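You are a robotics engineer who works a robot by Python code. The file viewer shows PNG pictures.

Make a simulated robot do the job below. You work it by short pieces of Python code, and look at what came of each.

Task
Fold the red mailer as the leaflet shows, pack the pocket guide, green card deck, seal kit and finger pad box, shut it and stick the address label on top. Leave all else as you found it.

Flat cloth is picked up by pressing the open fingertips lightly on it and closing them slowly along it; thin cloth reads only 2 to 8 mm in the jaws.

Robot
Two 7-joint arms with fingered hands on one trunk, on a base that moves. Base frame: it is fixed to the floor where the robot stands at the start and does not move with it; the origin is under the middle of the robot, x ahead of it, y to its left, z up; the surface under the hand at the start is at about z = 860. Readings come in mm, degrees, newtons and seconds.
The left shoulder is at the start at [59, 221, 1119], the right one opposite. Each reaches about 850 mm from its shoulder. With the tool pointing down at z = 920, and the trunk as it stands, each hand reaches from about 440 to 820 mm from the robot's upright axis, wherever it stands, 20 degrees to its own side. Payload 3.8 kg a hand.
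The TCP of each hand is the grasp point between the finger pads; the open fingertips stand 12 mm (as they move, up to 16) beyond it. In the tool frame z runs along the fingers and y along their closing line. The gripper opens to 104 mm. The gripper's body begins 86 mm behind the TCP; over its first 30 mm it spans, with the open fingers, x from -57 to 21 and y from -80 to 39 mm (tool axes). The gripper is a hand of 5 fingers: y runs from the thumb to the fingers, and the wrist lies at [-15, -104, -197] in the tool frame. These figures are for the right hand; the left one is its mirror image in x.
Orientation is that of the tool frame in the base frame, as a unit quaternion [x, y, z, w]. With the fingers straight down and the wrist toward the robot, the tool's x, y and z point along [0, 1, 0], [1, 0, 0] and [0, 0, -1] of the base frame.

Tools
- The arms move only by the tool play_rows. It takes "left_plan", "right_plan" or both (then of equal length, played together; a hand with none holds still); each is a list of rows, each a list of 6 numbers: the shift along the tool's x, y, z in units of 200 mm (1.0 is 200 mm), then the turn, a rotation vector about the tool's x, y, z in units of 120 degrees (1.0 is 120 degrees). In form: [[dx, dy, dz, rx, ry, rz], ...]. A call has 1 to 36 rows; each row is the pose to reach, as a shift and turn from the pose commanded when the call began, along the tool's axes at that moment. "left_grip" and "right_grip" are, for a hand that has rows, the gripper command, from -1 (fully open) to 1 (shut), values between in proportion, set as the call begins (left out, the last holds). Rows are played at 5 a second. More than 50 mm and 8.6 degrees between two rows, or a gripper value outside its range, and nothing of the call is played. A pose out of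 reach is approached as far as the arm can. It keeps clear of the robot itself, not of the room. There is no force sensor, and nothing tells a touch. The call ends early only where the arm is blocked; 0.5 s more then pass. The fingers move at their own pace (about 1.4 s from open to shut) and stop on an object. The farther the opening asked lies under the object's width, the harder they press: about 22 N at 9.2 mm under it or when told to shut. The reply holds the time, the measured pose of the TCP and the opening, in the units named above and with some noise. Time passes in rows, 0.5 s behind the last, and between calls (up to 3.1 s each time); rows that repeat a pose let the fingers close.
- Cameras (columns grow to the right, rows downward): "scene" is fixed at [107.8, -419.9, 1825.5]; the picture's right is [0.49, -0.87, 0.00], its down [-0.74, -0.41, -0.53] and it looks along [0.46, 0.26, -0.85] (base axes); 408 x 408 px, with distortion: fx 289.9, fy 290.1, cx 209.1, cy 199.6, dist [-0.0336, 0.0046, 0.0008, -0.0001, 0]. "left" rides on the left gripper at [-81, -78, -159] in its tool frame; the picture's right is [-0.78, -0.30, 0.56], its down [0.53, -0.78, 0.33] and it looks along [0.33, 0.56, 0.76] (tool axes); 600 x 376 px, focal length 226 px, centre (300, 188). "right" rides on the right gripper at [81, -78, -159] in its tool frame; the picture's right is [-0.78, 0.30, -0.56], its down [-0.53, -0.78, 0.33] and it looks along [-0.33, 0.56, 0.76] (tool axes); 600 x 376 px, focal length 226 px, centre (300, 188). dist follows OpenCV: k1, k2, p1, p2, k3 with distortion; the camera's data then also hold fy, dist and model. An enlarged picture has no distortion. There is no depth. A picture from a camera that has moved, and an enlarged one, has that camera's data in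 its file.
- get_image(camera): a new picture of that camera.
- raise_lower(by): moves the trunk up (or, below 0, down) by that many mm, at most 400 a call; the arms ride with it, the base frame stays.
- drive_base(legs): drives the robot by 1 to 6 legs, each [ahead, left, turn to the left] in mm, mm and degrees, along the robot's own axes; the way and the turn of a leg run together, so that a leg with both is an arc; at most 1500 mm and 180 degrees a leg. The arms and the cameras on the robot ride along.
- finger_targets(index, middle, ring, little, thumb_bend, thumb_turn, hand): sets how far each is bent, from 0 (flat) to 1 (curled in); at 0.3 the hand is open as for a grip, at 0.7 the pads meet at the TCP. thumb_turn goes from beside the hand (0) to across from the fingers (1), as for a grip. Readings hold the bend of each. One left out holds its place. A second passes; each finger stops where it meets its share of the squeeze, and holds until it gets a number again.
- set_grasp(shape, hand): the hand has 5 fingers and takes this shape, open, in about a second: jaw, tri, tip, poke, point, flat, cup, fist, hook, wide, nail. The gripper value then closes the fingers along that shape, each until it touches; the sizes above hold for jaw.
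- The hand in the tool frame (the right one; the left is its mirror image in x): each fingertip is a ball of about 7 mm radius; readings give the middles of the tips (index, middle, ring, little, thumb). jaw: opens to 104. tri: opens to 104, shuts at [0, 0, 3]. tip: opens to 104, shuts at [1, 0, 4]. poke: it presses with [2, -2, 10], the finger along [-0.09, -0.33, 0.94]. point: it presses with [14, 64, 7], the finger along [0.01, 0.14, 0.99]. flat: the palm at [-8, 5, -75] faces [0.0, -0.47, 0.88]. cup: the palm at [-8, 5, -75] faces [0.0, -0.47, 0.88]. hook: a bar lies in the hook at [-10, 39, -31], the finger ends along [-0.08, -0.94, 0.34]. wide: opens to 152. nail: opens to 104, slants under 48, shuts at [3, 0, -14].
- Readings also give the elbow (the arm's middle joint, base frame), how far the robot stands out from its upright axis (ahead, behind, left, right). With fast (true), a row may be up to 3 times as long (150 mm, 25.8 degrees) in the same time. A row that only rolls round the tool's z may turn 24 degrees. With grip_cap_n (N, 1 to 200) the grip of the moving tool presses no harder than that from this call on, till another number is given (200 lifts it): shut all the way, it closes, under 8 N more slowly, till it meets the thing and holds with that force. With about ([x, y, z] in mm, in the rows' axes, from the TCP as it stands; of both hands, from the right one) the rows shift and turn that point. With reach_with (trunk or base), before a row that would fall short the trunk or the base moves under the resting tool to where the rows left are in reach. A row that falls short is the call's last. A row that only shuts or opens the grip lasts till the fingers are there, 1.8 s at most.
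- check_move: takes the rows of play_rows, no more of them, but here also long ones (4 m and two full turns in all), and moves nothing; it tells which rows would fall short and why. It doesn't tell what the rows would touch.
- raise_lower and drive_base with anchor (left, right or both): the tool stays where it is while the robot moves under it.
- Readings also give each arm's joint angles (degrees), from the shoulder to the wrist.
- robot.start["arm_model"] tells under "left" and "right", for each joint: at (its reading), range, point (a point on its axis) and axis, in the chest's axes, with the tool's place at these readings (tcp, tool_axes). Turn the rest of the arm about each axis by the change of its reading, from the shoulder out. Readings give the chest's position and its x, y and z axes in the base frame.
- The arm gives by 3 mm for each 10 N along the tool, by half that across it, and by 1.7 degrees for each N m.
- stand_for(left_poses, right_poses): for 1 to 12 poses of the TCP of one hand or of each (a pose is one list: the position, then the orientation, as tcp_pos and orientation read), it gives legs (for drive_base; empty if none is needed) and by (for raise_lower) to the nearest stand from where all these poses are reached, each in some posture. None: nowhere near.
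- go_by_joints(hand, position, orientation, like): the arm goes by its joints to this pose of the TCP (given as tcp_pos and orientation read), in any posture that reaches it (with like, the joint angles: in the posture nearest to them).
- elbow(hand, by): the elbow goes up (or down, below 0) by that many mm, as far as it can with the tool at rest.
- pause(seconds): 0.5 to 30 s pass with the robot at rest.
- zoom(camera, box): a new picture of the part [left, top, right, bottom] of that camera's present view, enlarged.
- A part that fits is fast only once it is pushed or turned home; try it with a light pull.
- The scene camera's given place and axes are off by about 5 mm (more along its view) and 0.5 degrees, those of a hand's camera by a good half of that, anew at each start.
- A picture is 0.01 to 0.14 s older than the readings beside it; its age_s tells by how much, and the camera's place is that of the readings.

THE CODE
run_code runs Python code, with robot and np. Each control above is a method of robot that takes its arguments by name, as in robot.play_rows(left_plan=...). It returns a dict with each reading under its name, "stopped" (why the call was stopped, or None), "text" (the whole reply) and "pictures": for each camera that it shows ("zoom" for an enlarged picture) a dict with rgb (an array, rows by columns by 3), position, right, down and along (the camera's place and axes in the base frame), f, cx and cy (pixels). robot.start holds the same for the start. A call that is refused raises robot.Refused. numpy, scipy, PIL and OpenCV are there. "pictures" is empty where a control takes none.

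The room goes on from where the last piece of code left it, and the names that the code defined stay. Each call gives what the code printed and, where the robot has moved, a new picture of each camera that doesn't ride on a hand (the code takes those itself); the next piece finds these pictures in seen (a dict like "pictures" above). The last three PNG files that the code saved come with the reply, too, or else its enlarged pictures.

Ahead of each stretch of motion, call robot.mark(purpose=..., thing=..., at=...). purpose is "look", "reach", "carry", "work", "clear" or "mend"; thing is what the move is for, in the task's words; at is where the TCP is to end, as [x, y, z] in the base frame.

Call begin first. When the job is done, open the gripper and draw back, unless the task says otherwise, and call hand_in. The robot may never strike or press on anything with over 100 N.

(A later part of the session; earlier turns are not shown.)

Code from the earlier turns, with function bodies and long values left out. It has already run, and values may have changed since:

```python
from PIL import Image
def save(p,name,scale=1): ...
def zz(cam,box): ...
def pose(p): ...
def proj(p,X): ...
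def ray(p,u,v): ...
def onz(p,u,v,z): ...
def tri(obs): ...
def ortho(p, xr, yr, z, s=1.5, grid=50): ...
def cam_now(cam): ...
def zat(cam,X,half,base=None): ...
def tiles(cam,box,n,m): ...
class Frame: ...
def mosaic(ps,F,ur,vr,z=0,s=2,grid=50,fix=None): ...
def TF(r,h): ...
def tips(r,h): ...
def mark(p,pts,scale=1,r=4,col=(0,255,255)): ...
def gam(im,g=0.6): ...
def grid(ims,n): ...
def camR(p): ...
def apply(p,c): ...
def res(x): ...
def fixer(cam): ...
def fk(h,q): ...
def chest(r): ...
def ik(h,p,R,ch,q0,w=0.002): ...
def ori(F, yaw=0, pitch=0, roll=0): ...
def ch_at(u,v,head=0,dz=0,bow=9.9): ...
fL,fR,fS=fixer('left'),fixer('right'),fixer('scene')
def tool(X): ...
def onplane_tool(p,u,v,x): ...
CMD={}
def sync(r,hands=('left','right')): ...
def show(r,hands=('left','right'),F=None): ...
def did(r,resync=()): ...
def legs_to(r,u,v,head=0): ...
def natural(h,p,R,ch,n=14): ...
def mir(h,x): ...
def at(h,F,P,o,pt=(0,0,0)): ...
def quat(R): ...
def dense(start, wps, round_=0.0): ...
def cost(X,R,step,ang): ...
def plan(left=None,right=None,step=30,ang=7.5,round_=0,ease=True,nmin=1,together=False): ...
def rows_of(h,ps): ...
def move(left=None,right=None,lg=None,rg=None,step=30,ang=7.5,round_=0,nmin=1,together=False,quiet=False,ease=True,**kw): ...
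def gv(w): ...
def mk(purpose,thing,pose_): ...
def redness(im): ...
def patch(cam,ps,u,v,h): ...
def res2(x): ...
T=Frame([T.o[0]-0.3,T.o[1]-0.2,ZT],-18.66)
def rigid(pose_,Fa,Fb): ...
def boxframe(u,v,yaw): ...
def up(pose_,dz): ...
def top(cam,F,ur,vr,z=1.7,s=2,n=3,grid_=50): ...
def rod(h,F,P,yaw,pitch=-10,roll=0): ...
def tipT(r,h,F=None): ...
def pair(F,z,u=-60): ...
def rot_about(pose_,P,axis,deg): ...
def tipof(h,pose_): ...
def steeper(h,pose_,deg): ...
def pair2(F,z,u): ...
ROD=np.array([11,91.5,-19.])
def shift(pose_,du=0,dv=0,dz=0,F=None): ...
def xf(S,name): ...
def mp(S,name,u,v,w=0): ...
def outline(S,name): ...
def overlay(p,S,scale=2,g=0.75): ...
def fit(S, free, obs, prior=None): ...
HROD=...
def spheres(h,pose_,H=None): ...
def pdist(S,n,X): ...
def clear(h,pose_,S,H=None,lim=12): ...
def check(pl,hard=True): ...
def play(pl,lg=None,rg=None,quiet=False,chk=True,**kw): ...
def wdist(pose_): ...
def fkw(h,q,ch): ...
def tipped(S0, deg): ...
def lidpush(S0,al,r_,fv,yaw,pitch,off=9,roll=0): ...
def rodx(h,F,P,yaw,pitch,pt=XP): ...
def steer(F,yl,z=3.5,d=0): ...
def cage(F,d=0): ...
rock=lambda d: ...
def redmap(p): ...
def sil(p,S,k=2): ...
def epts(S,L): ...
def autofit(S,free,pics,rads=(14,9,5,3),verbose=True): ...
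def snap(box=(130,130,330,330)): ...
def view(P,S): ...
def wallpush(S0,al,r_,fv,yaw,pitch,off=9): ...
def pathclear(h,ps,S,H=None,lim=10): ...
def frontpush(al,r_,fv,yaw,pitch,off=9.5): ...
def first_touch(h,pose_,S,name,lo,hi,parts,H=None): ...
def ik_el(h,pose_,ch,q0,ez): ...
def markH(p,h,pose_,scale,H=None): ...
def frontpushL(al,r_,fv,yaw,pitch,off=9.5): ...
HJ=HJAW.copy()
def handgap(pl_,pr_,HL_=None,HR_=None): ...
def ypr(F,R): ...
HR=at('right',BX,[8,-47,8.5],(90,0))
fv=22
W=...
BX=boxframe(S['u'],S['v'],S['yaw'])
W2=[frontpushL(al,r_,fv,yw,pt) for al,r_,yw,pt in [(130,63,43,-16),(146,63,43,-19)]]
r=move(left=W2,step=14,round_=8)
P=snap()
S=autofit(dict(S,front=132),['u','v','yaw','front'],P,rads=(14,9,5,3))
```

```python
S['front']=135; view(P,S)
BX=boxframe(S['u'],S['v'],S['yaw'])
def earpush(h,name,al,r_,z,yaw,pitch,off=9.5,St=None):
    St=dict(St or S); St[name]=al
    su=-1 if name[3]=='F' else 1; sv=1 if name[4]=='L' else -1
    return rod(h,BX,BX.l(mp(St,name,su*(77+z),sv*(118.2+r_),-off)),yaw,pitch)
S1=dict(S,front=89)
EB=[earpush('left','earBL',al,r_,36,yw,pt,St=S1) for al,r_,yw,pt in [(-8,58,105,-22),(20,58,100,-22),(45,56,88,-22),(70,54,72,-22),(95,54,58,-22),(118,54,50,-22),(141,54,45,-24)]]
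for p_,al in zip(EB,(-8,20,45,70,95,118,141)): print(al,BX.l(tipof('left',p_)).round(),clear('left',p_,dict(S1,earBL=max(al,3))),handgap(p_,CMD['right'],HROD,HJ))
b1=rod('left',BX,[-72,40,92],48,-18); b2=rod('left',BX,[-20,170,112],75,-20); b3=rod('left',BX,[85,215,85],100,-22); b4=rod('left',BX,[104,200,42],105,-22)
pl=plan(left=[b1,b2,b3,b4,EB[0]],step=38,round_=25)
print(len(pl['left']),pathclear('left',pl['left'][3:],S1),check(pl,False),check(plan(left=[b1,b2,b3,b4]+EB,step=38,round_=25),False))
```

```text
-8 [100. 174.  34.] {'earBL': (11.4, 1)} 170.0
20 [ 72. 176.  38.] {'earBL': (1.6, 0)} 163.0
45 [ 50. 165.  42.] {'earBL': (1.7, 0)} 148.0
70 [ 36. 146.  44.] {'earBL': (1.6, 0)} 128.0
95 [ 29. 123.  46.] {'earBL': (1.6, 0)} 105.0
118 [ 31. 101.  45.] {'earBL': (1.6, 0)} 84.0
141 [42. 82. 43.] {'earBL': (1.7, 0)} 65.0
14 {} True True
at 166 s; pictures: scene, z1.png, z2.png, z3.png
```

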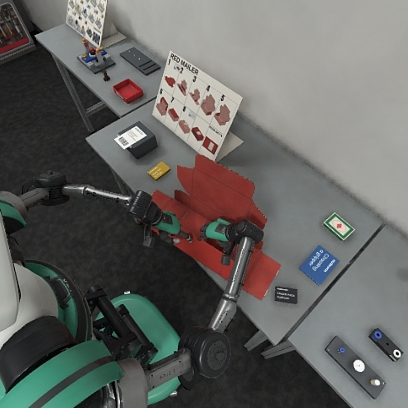

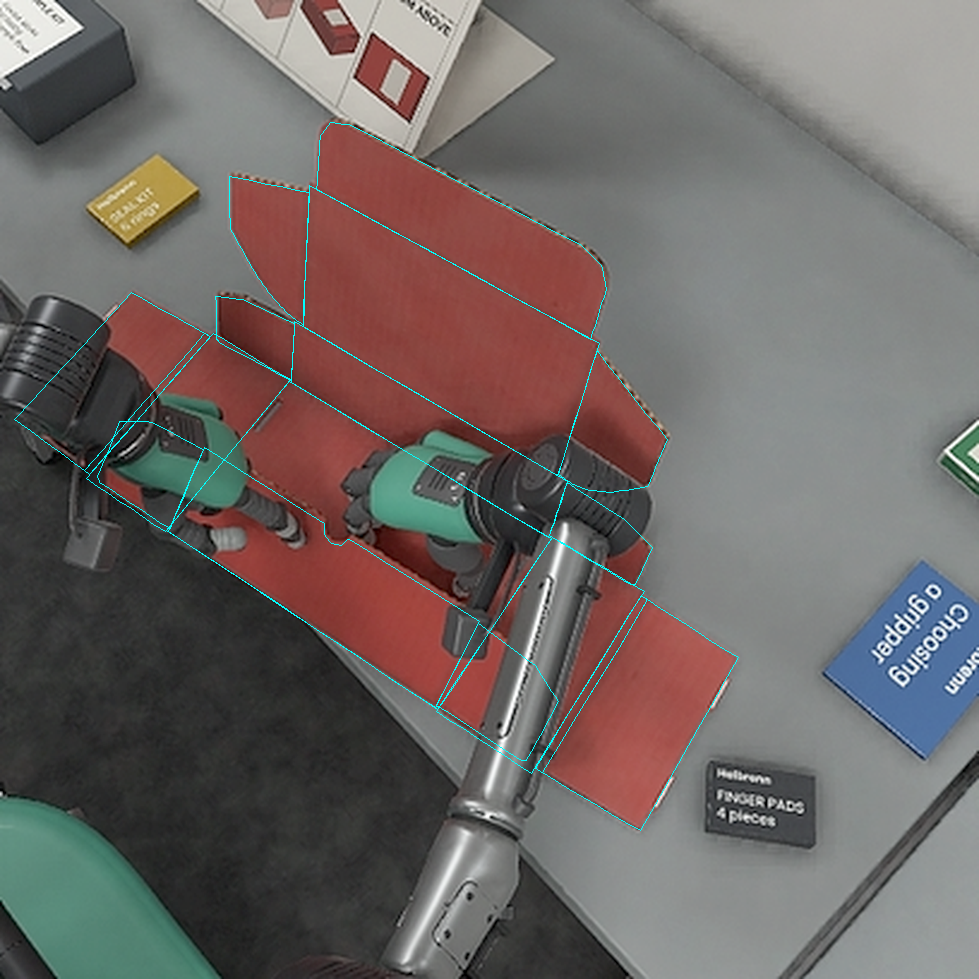

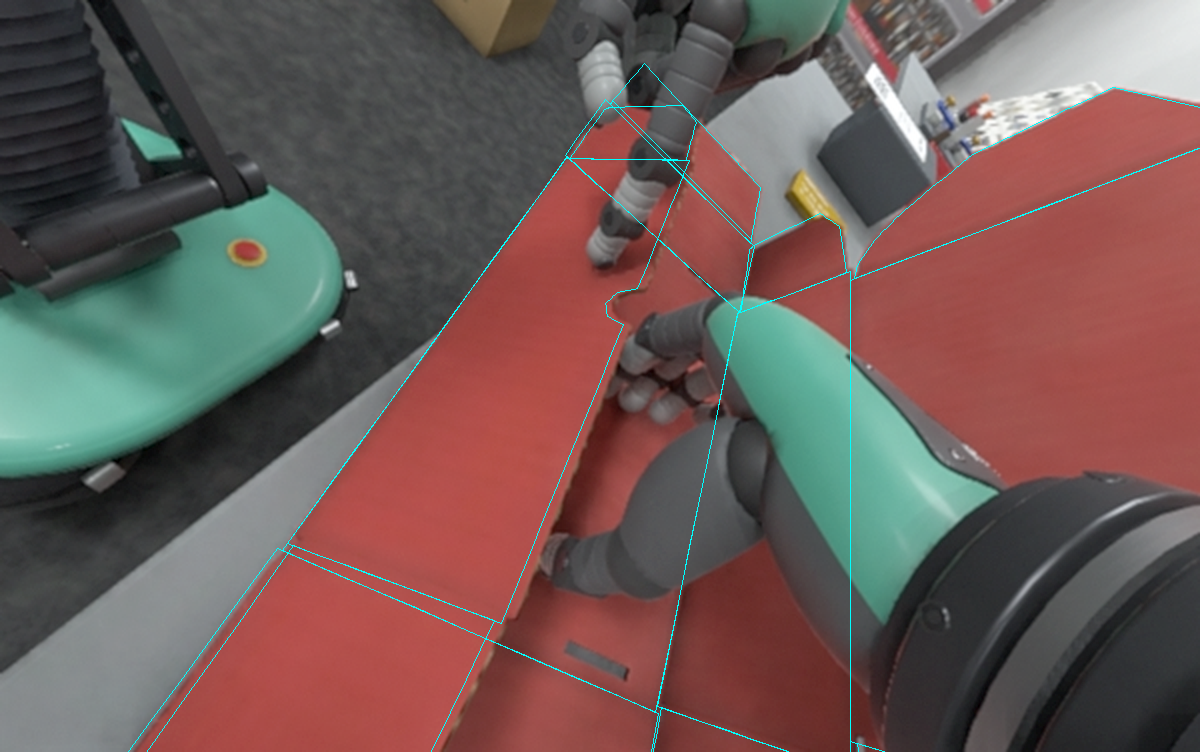

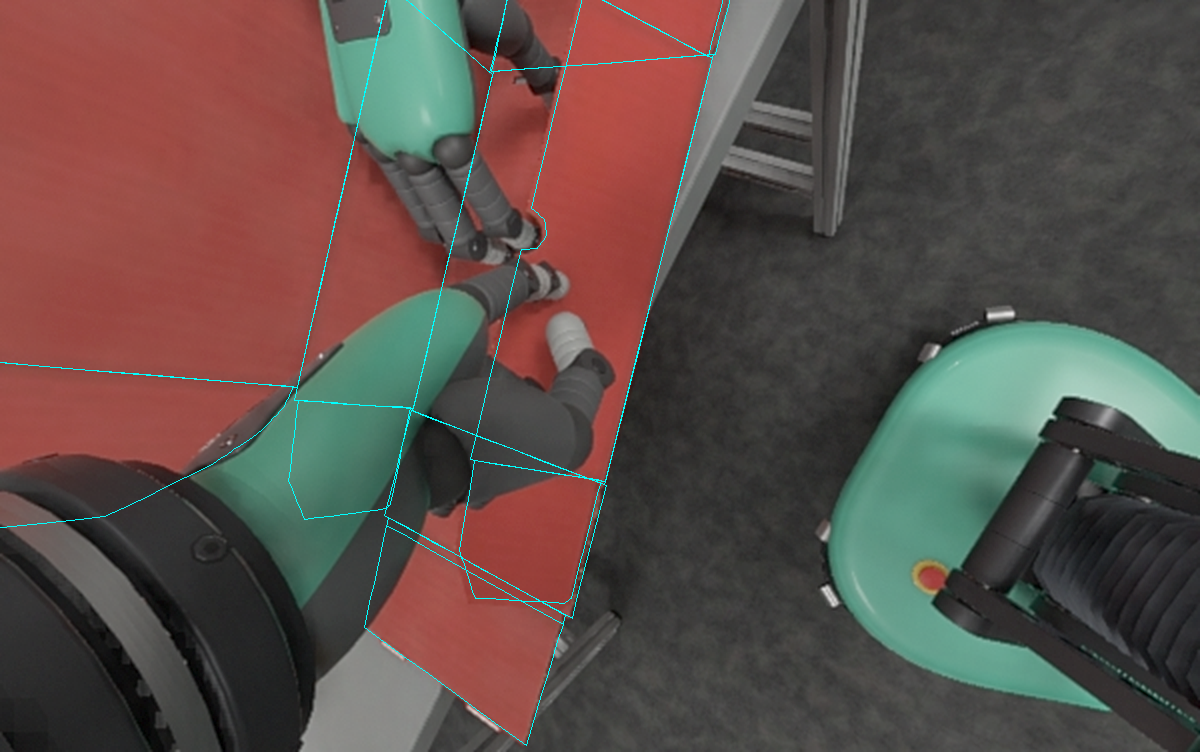

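```python
mk('reach','mailer back left ear',EB[0])
r=play(pl)
print(r['left_bend'],BX.l(tips(r,'left'))[0].round(1))
P=snap(); S=autofit(dict(S,front=90),['u','v','yaw','front','back','earBL','earFL'],P,rads=(14,9,5,3)); view(P,S)
```

```text
t 169.4 stopped None
left tcp [134.2 279.6  52. ] lag [-2.  -0.1  1.5] rot [ 0.1 -0.3 -0.1] w 42.0 q [ 63.  32. -52.  56.  72. -89. -76.]
right tcp [ 81.7 -48.6  14.4] lag [-0.2  3.3  5.9] rot [ 0.2 -0.3  0. ] w 68.3 q [ 53.  19. -48.  63.  81. -84. -78.]
[0.09, 1.0, 1.0, 1.0, 1.0, 0.84] [101.5 178.5  34.2]
n 414 med 0.7 {'u': (66.3, 0.1), 'v': (-3.1, 0.3), 'yaw': (13.4, 0.0), 'front': (90.1, 0.2), 'back': (80.4, 0.1), 'earBL': (0.9, 0.3), 'earFL': (-2.0, 0.4)}
at 169 s; pictures: scene, z1.png, z2.png, z3.png
```

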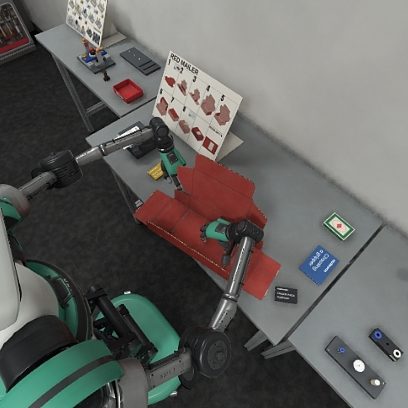

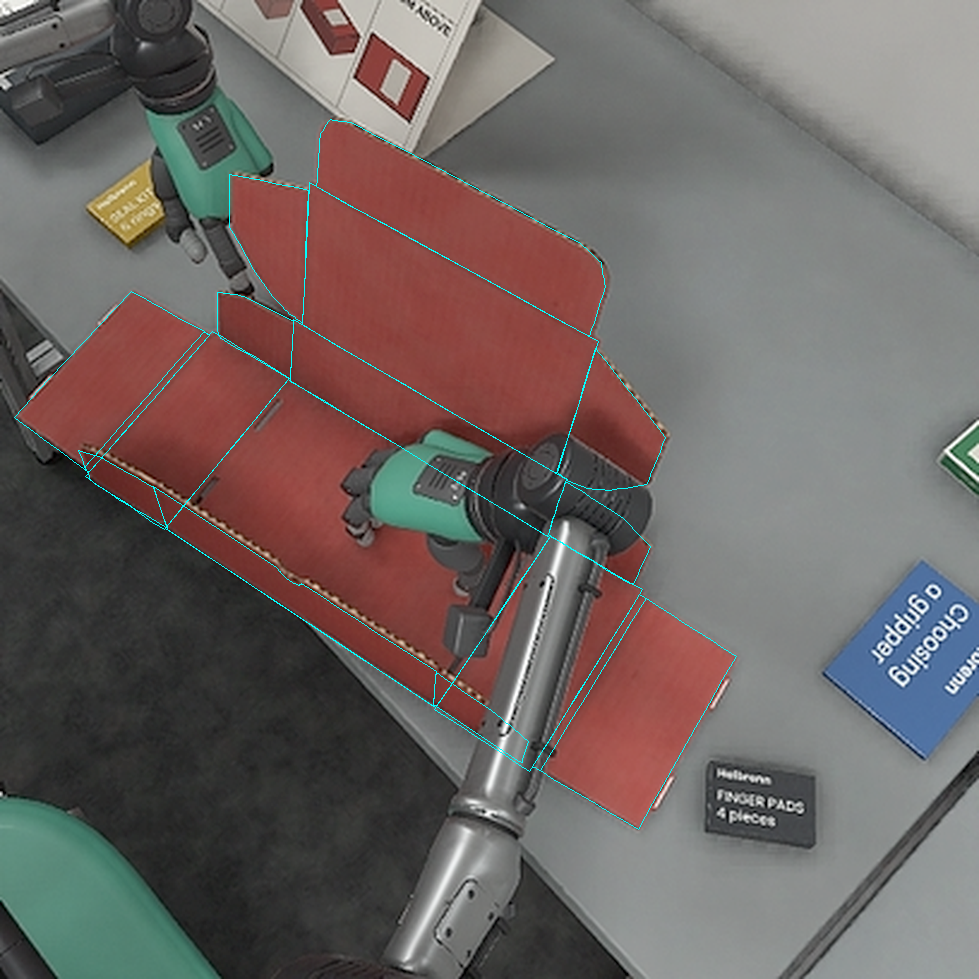

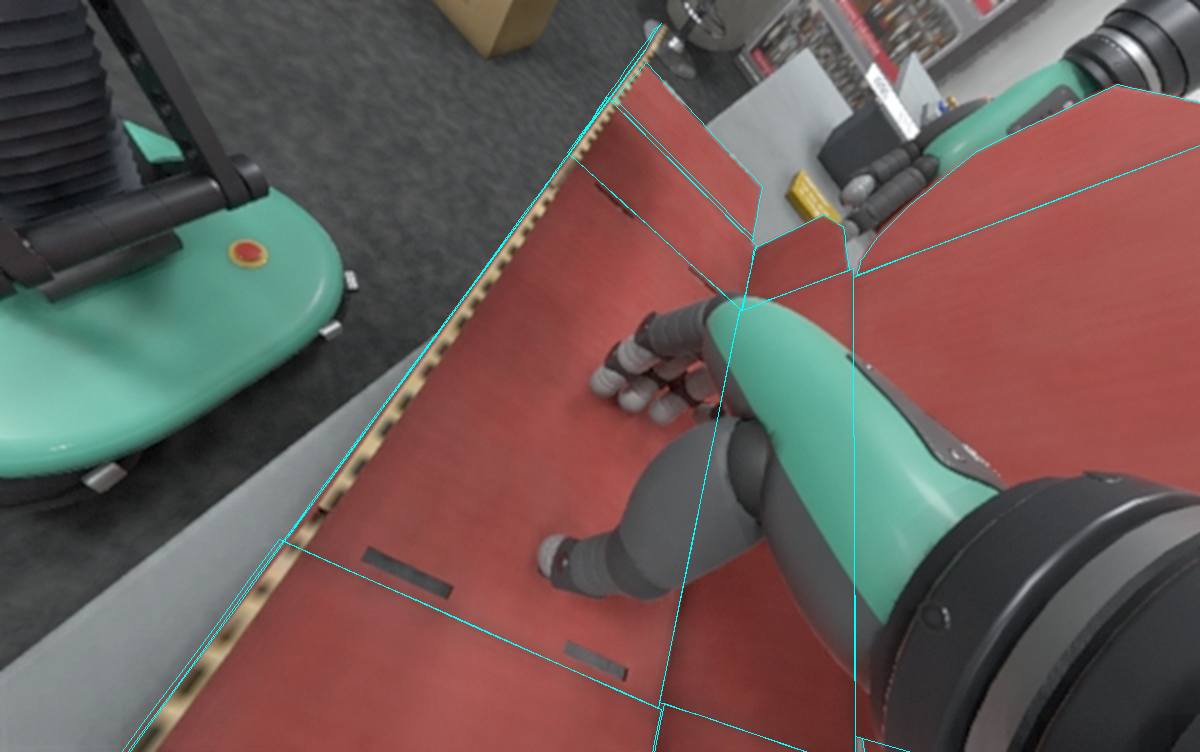

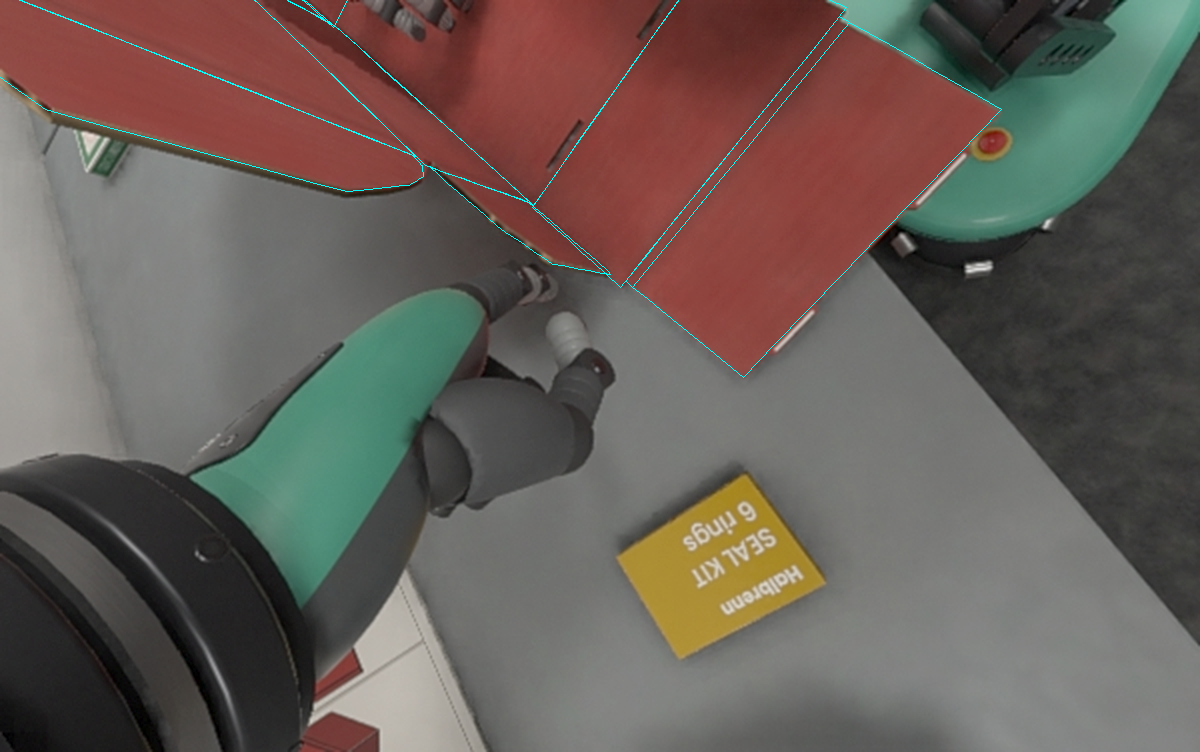

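```python
SEAL0=P[2]; ROD0=np.array(ROD).copy(); ROD=np.array([9,88,-16.5])
BX=boxframe(S['u'],S['v'],S['yaw'])
EB=[earpush('left','earBL',al,r_,34,yw,pt) for al,r_,yw,pt in [(20,55,100,-22),(45,54,88,-22),(70,53,72,-22),(95,53,58,-22),(118,53,50,-22),(141,53,45,-24)]]
mk('work','mailer back left ear',EB[-1])
r=move(left=EB,step=20,round_=8)
print(r['left_bend'],BX.l(tips(r,'left'))[0].round(1),BX.l(tipof('left',EB[-1])).round(1))
P=snap(); S=autofit(dict(S,earBL=135),['u','v','yaw','back'],P,rads=(9,5,3)); view(P,S)
```

```text
t 172.7 stopped None
left tcp [ 19.  142.7  61.1] lag [ 0.1  1.9 -1.1] rot [0.1 0.  0.3] w 41.6 q [ 49.  37. -52. 101.  54. -90.  16.]
right tcp [ 81.7 -48.5  14.4] lag [-0.3  3.4  5.9] rot [ 0.3 -0.3  0.1] w 68.6 q [ 53.  19. -48.  63.  81. -84. -78.]
[0.1, 1.0, 1.0, 1.0, 1.0, 0.84] [43.6 87.8 39.1] [42.5 83.  41.5]
n 473 med 0.61 {'u': (66.2, 0.1), 'v': (-4.4, 0.2), 'yaw': (13.5, 0.0), 'back': (81.8, 0.1)}
at 173 s; pictures: scene, z1.png, z2.png, z3.png
```

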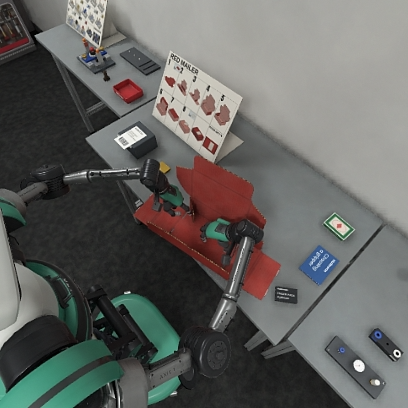

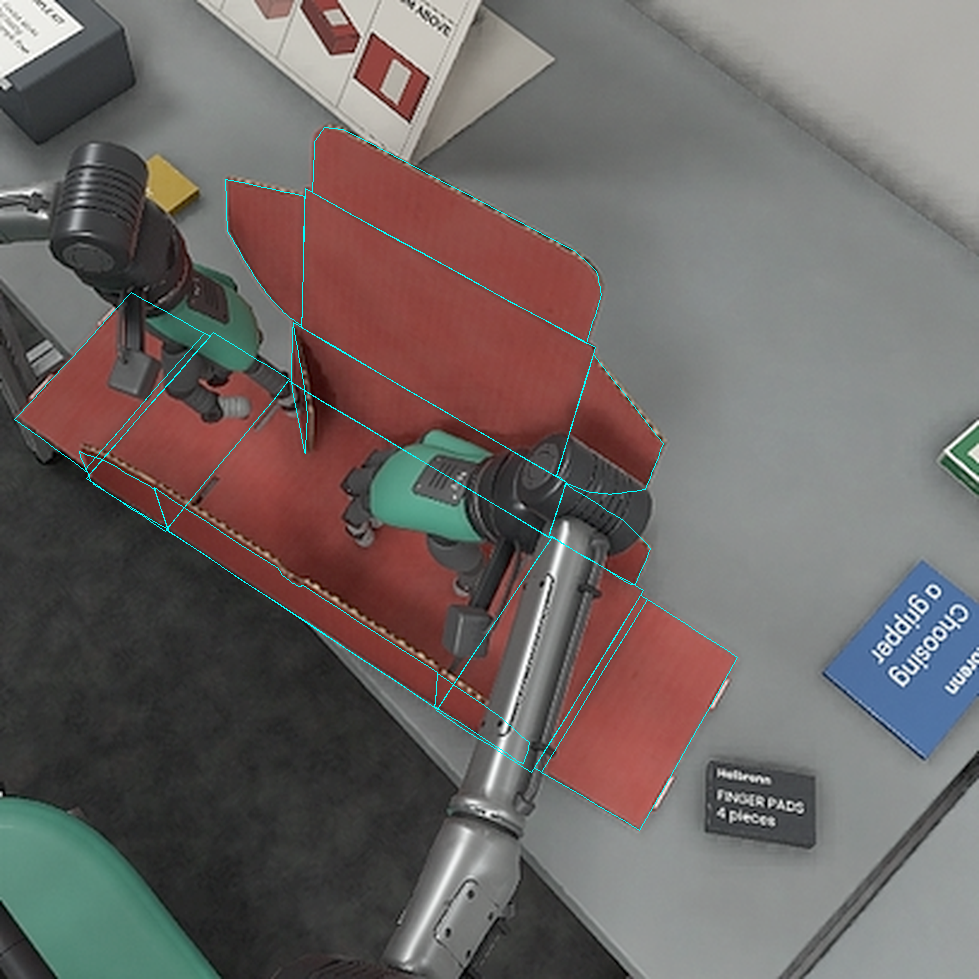

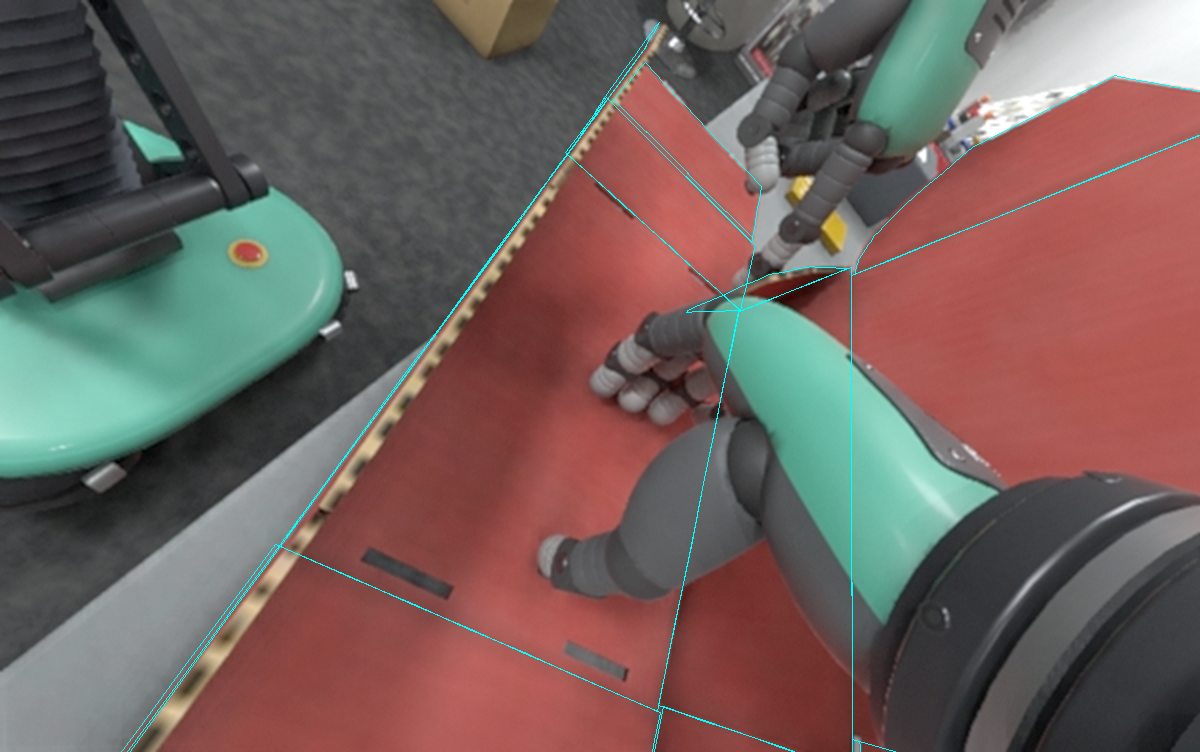

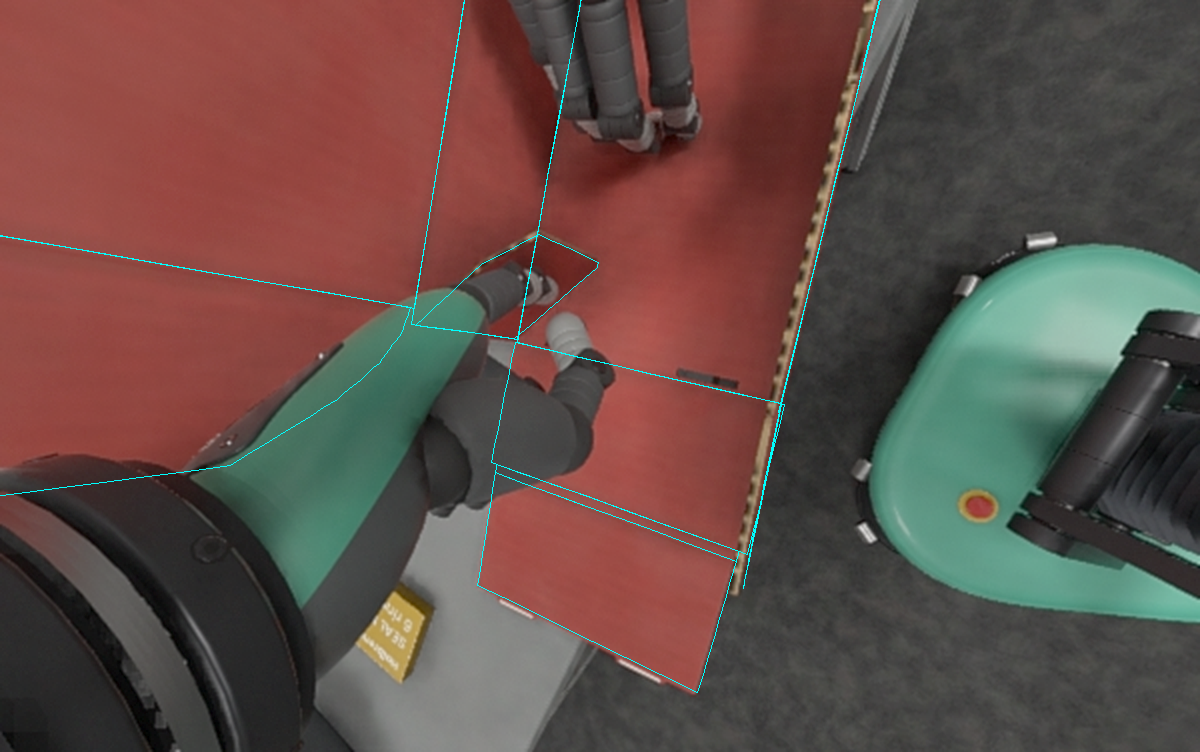

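```python
BX=boxframe(S['u'],S['v'],S['yaw'])
S1=dict(S,earBL=90,back=81)
EF=[earpush('left','earFL',al,r_,30,yw,pt,St=S1) for al,r_,yw,pt in [(-10,56,66,-20),(20,55,68,-22),(45,54,72,-24),(70,53,80,-24),(95,53,90,-26),(118,53,97,-28),(139,53,102,-30)]]
for p_,al in zip(EF,(-10,20,45,70,95,118,139)): print(al,BX.l(tipof('left',p_)).round(),clear('left',p_,dict(S1,earFL=max(al,0))),handgap(p_,CMD['right'],HROD,HJ))
c1=rod('left',BX,[8,135,62],52,-22); c2=rod('left',BX,[-55,185,92],60,-20); c3=rod('left',BX,[-100,190,66],65,-20)
pl=plan(left=[c1,c2,c3,EF[0]],step=36,round_=22)
print(len(pl['left']),pathclear('left',pl['left'][2:],S1),check(pl,False),check(plan(left=[c1,c2,c3]+EF,step=38,round_=25),False))
```

```text
-10 [-96. 172.  31.] {'earFL': (11.4, 0)} 175.0
20 [-67. 173.  31.] {'earFL': (0.3, 0)} 164.0
45 [-45. 163.  31.] {'earFL': (-1.2, 0)} 148.0
70 [-30. 145.  31.] {'earFL': (-2.2, 0)} 128.0
95 [-23. 123.  31.] {'earFL': (-2.7, 0)} 105.0
118 [-26. 102.  31.] {'earFL': (-3.0, 0)} 85.0
139 [-35.  84.  31.] {'earFL': (-3.0, 0), 'earBL': (3.7, 12)} 72.0
8 {'earFL': (7.0, 0, 3)} True True
at 173 s; pictures: scene
```

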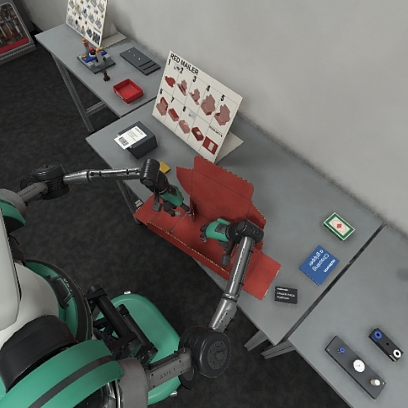

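```python
HROD0=HROD.copy(); HROD[0,:3]=[9,88,-16.5]; HROD[1,:3]=[9,79.5,-25]; HROD[2,:3]=[9,70,-33.5]
EF=[earpush('left','earFL',al,r_,30,yw,pt,St=S1) for al,r_,yw,pt in [(-10,56,66,-20),(20,55,68,-22),(45,54,72,-24),(70,53,78,-24),(95,53,85,-26),(118,53,90,-28),(140,53,93,-30)]]
print(clear('left',EF[-1],dict(S1,earFL=140)))
c2=rod('left',BX,[-55,190,96],60,-20)
mk('reach','mailer front left ear',EF[0])
r=move(left=[c1,c2,c3,EF[0]],step=36,round_=22,quiet=True)
mk('work','mailer front left ear',EF[-1])
r=move(left=EF[1:],step=22,round_=8)
print(r['left_bend'],BX.l(tips(r,'left'))[0].round(1),BX.l(tipof('left',EF[-1])).round(1))
P=snap(); S=autofit(dict(S,earBL=90,earFL=135),['u','v','yaw','back'],P,rads=(9,5,3)); view(P,S)
```

```text
{'earFL': (1.7, 0)}
t 177.1 stopped None
left tcp [  5.9 151.6  59.7] lag [ 0.4 -1.8 -1.1] rot [ 0.3 -0.2  0. ] w 41.4 q [ 53.  36. -57.  99.  63. -94. -29.]
right tcp [ 81.6 -48.7  14.3] lag [-0.3  3.3  5.8] rot [ 0.3 -0.2  0.1] w 68.7 q [ 53.  20. -49.  63.  83. -83. -78.]
[0.1, 1.0, 1.0, 1.0, 1.0, 0.84] [-33.5  83.   28.7] [-35.6  83.7  31.1]
n 412 med 0.72 {'u': (66.4, 0.1), 'v': (-4.7, 0.2), 'yaw': (13.5, 0.0), 'back': (79.3, 0.1)}
at 177 s; pictures: scene, z1.png, z2.png, z3.png
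```

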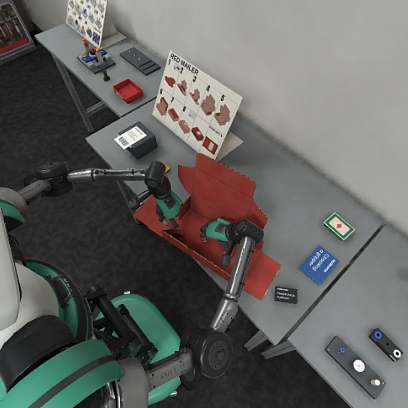

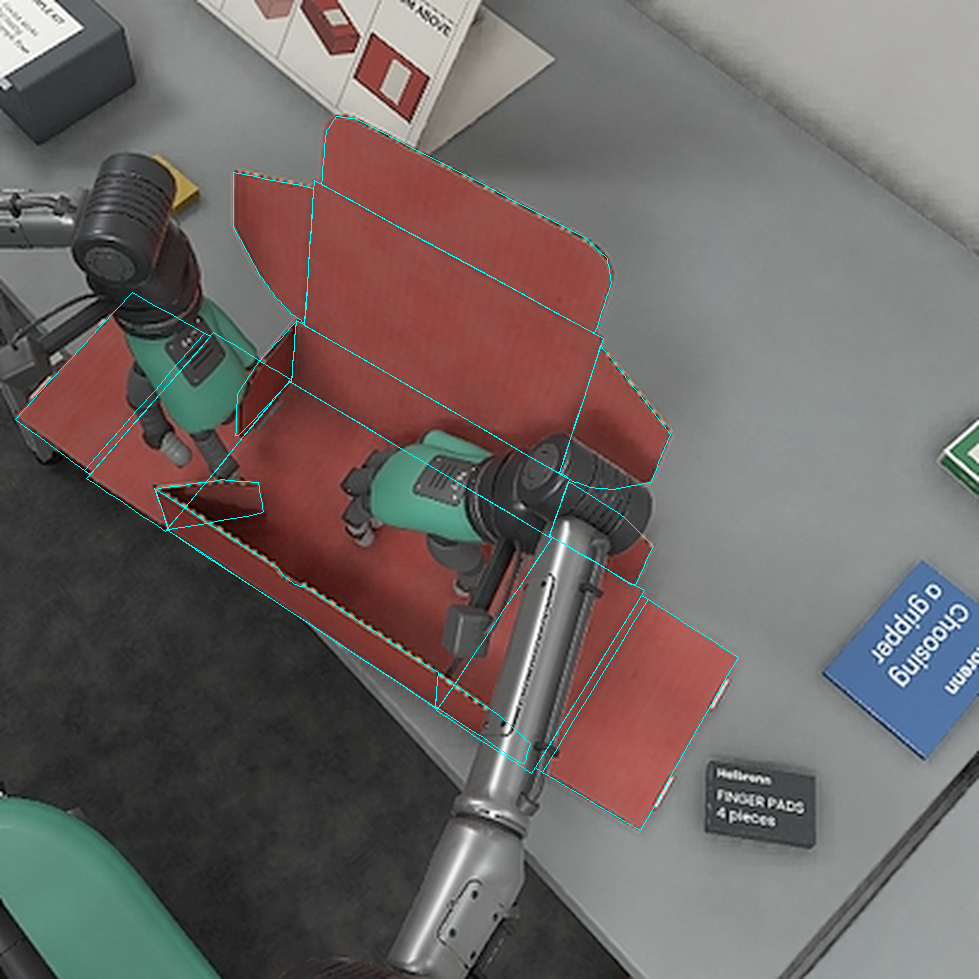

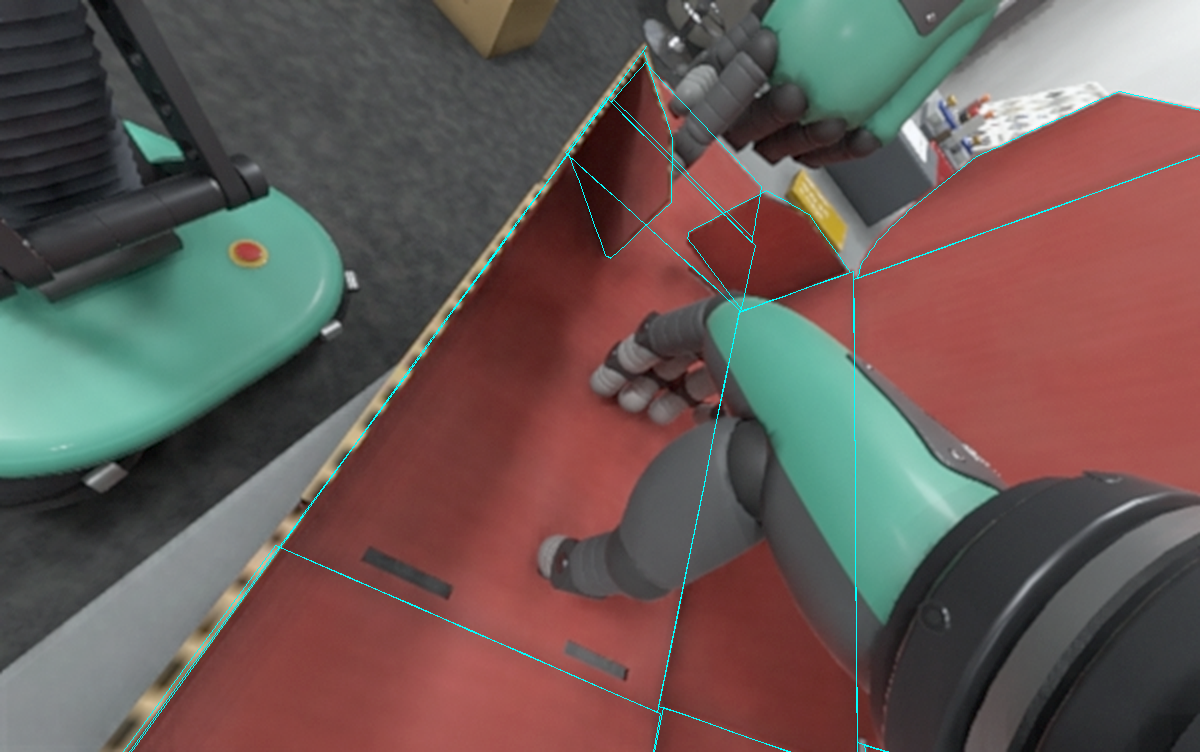

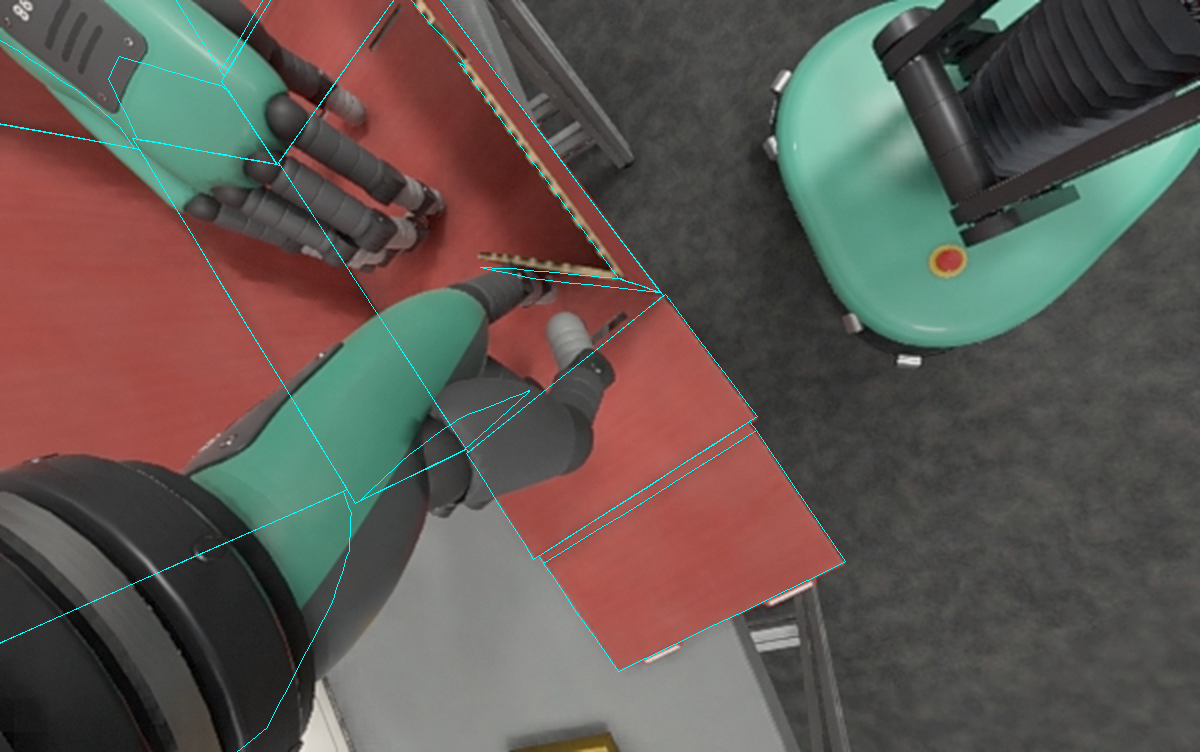

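```python
BX=boxframe(S['u'],S['v'],S['yaw'])
S1=dict(S,earBL=90,earFL=90)
def sidept(h,al,ps,bu,d,off=9.0,St=None):
    L='L' if h=='left' else 'R'; sv=1 if h=='left' else -1
    St=dict(St or S); St['side'+L]=al; St['inner'+L]=ps
    return BX.l(mp(St,'inner'+L,bu,sv*(202.5+d),-off))
d1=rod('left',BX,[-22,135,52],88,-24); d2=rod('left',BX,[-40,240,62],75,-10); d3=rod('left',BX,[-58,308,15],66,0); d4=rod('left',BX,[-56,298,-24],65,3); d5=rod('left',BX,[-46,260,-26],65,3)
pl=plan(left=[d1,d2,d3,d4,d5],step=36,round_=20)
print(len(pl['left']),pathclear('left',pl['left'][2:],S1),check(pl,False))
SL=[rod('left',BX,sidept('left',al,4,bu,d),yw,pt) for al,bu,d,yw,pt in [(8,-45,55,66,3),(22,-40,54,70,3),(38,-33,53,76,2),(54,-26,53,83,1),(68,-20,53,90,0)]]
for p_ in SL: print(BX.l(tipof('left',p_)).round(),first_touch('left',p_,dict(S1,innerL=6),'sideL',-5,120,('sideL','innerL')),clear('left',p_,S1).get('table'))
print(check(plan(left=[d1,d2,d3,d4,d5]+SL,step=36,round_=20),False))
```

```text
11 {'innerL': (-1.1, 3, 8)} True
[-45. 257.  15.] (np.float64(11.0), {'innerL': (-0.9, 2)}) None
[-40. 249.  48.] (np.float64(23.0), {'innerL': (-0.3, 2)}) None
[-33. 230.  81.] (np.float64(37.0), {'innerL': (-0.9, 1)}) None
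[-26. 204. 108.] (np.float64(52.0), {'innerL': (-1.6, 0)}) None
[-20. 176. 125.] (np.float64(66.0), {'innerL': (-1.6, 0)}) None
True
at 177 s; pictures: scene
```

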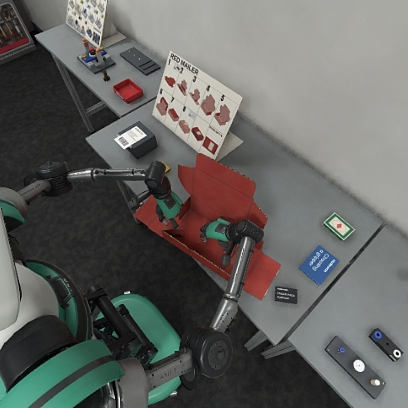

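```python
d4=rod('left',BX,[-56,300,-29],65,3); d5=rod('left',BX,[-46,260,-28],65,3)
pl=plan(left=[d1,d2,d3,d4,d5],step=36,round_=18)
print(pathclear('left',pl['left'][2:],S1), T.l(tipof('left',d5)).round())
mk('reach','mailer left side wall',d5)
r=play(pl)
P=snap((110,130,310,330)); S=autofit(S1,['u','v','yaw','back','front'],P,rads=(9,5,3)); view(P,S)
```

```text
{'innerL': (0.1, 3, 8)} [-39. 237. -28.]
t 179.9 stopped None
left tcp [-86.4 311.6 -50.2] lag [-0.2  0.5 -1.1] rot [ 0.3 -0.3 -0. ] w 42.3 q [ 14.  85. -52. 111. 108. -21. -55.]
right tcp [ 81.7 -48.8  14.3] lag [-0.3  3.2  5.8] rot [ 0.3 -0.2  0.1] w 68.9 q [ 53.  20. -49.  63.  83. -83. -78.]
n 334 med 0.68 {'u': (66.6, 0.1), 'v': (-4.7, 0.2), 'yaw': (13.4, 0.0), 'back': (79.4, 0.1), 'front': (85.8, 0.2)}
at 180 s; pictures: scene, z1.png, z2.png, z3.png
```

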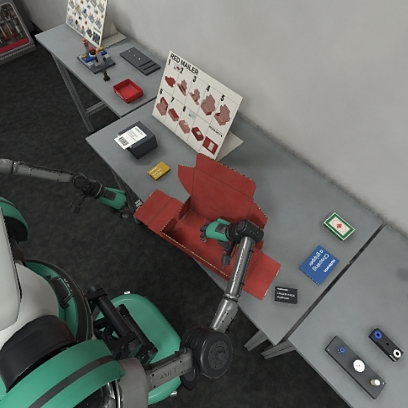

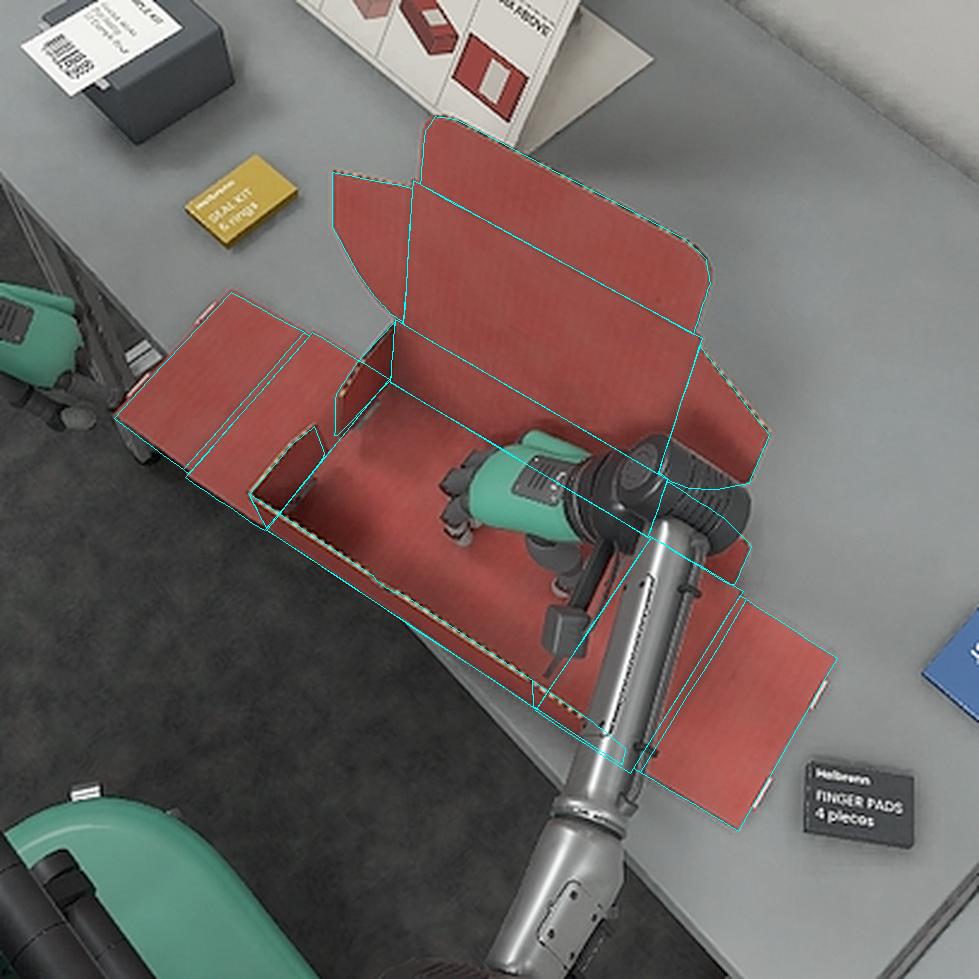

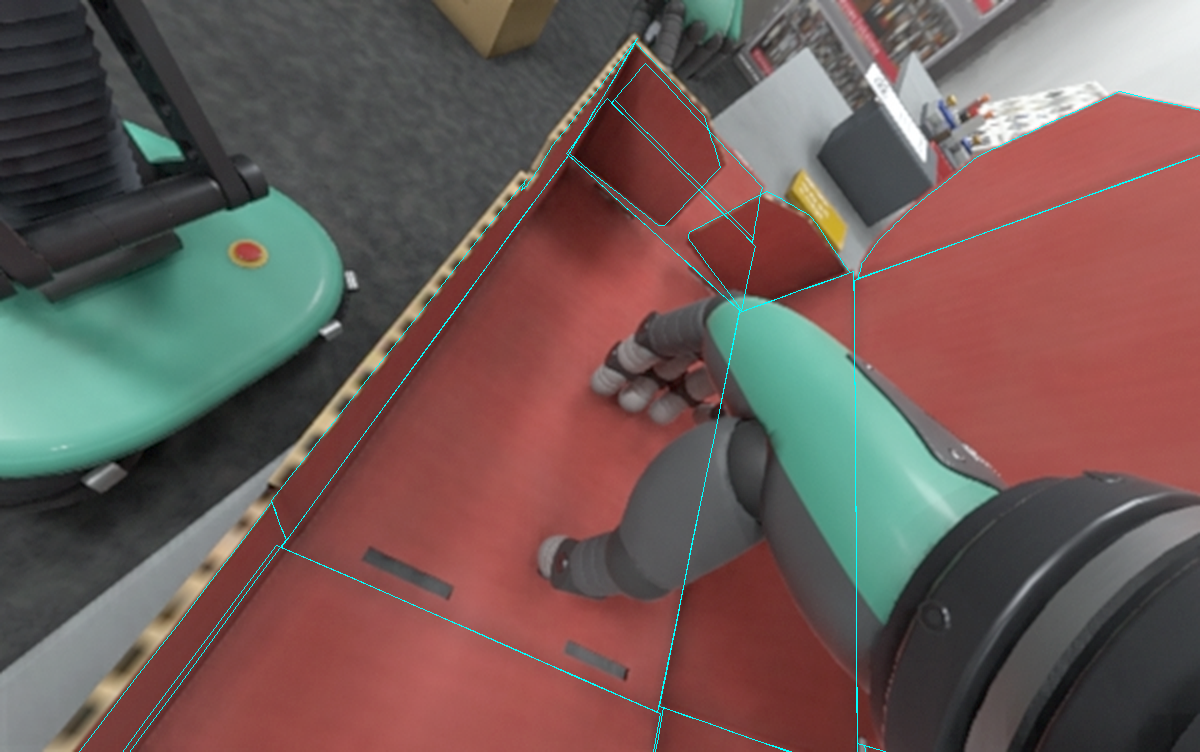

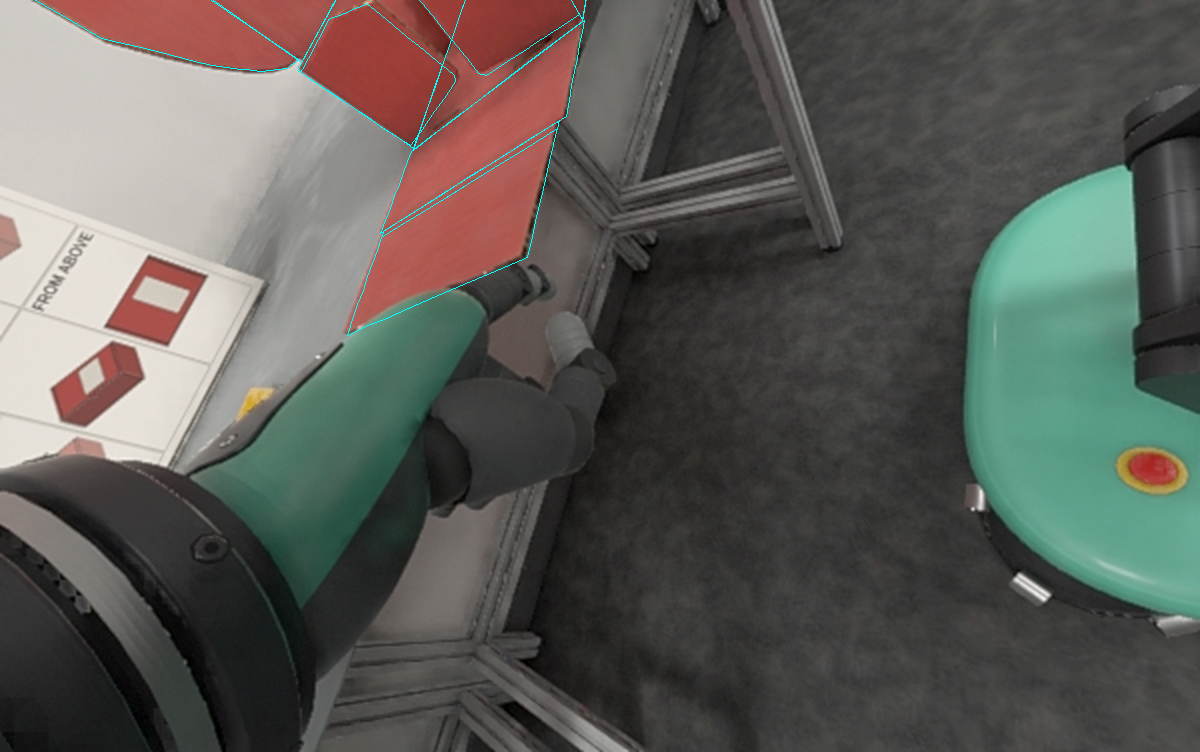

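```python
LEAF=fL(zz('left',[10,105,130,225])); save(LEAF['rgb'],'leaf.png') if False else Image.fromarray(LEAF['rgb']).save('leaf.png')
mk('work','mailer left side wall',SL[-1])
r=move(left=SL,step=24,round_=10)
print(r['left_bend'],BX.l(tips(r,'left'))[0].round(1),BX.l(tipof('left',SL[-1])).round(1))
P=snap((110,130,310,330)); S=autofit(dict(S,sideL=58,innerL=12),['u','v','yaw','sideL','innerL'],P,rads=(14,9,5,3)); overlay(P[0],S,2.4).save('z1.png'); overlay(P[1],S,2).save('z2.png')
```

```text
t 182.3 stopped None
left tcp [ -7.9 249.3 108.5] lag [-2.   0.  -0.1] rot [ 0.  -0.1  0.1] w 41.4 q [ 40.  68. -41. 106. 101. -68. -52.]
right tcp [ 81.7 -48.8  14.3] lag [-0.3  3.2  5.8] rot [ 0.3 -0.2  0.1] w 68.9 q [ 53.  20. -49.  63.  83. -83. -78.]
[0.1, 1.0, 1.0, 1.0, 1.0, 0.84] [-20.4 177.4 124. ] [-20.  175.9 125.1]
n 472 med 0.87 {'u': (66.0, 0.1), 'v': (-4.8, 0.2), 'yaw': (13.4, 0.1), 'sideL': (66.1, 0.7), 'innerL': (9.0, 1.4)}
at 182 s; pictures: scene, leaf.png, z1.png, z2.png
```

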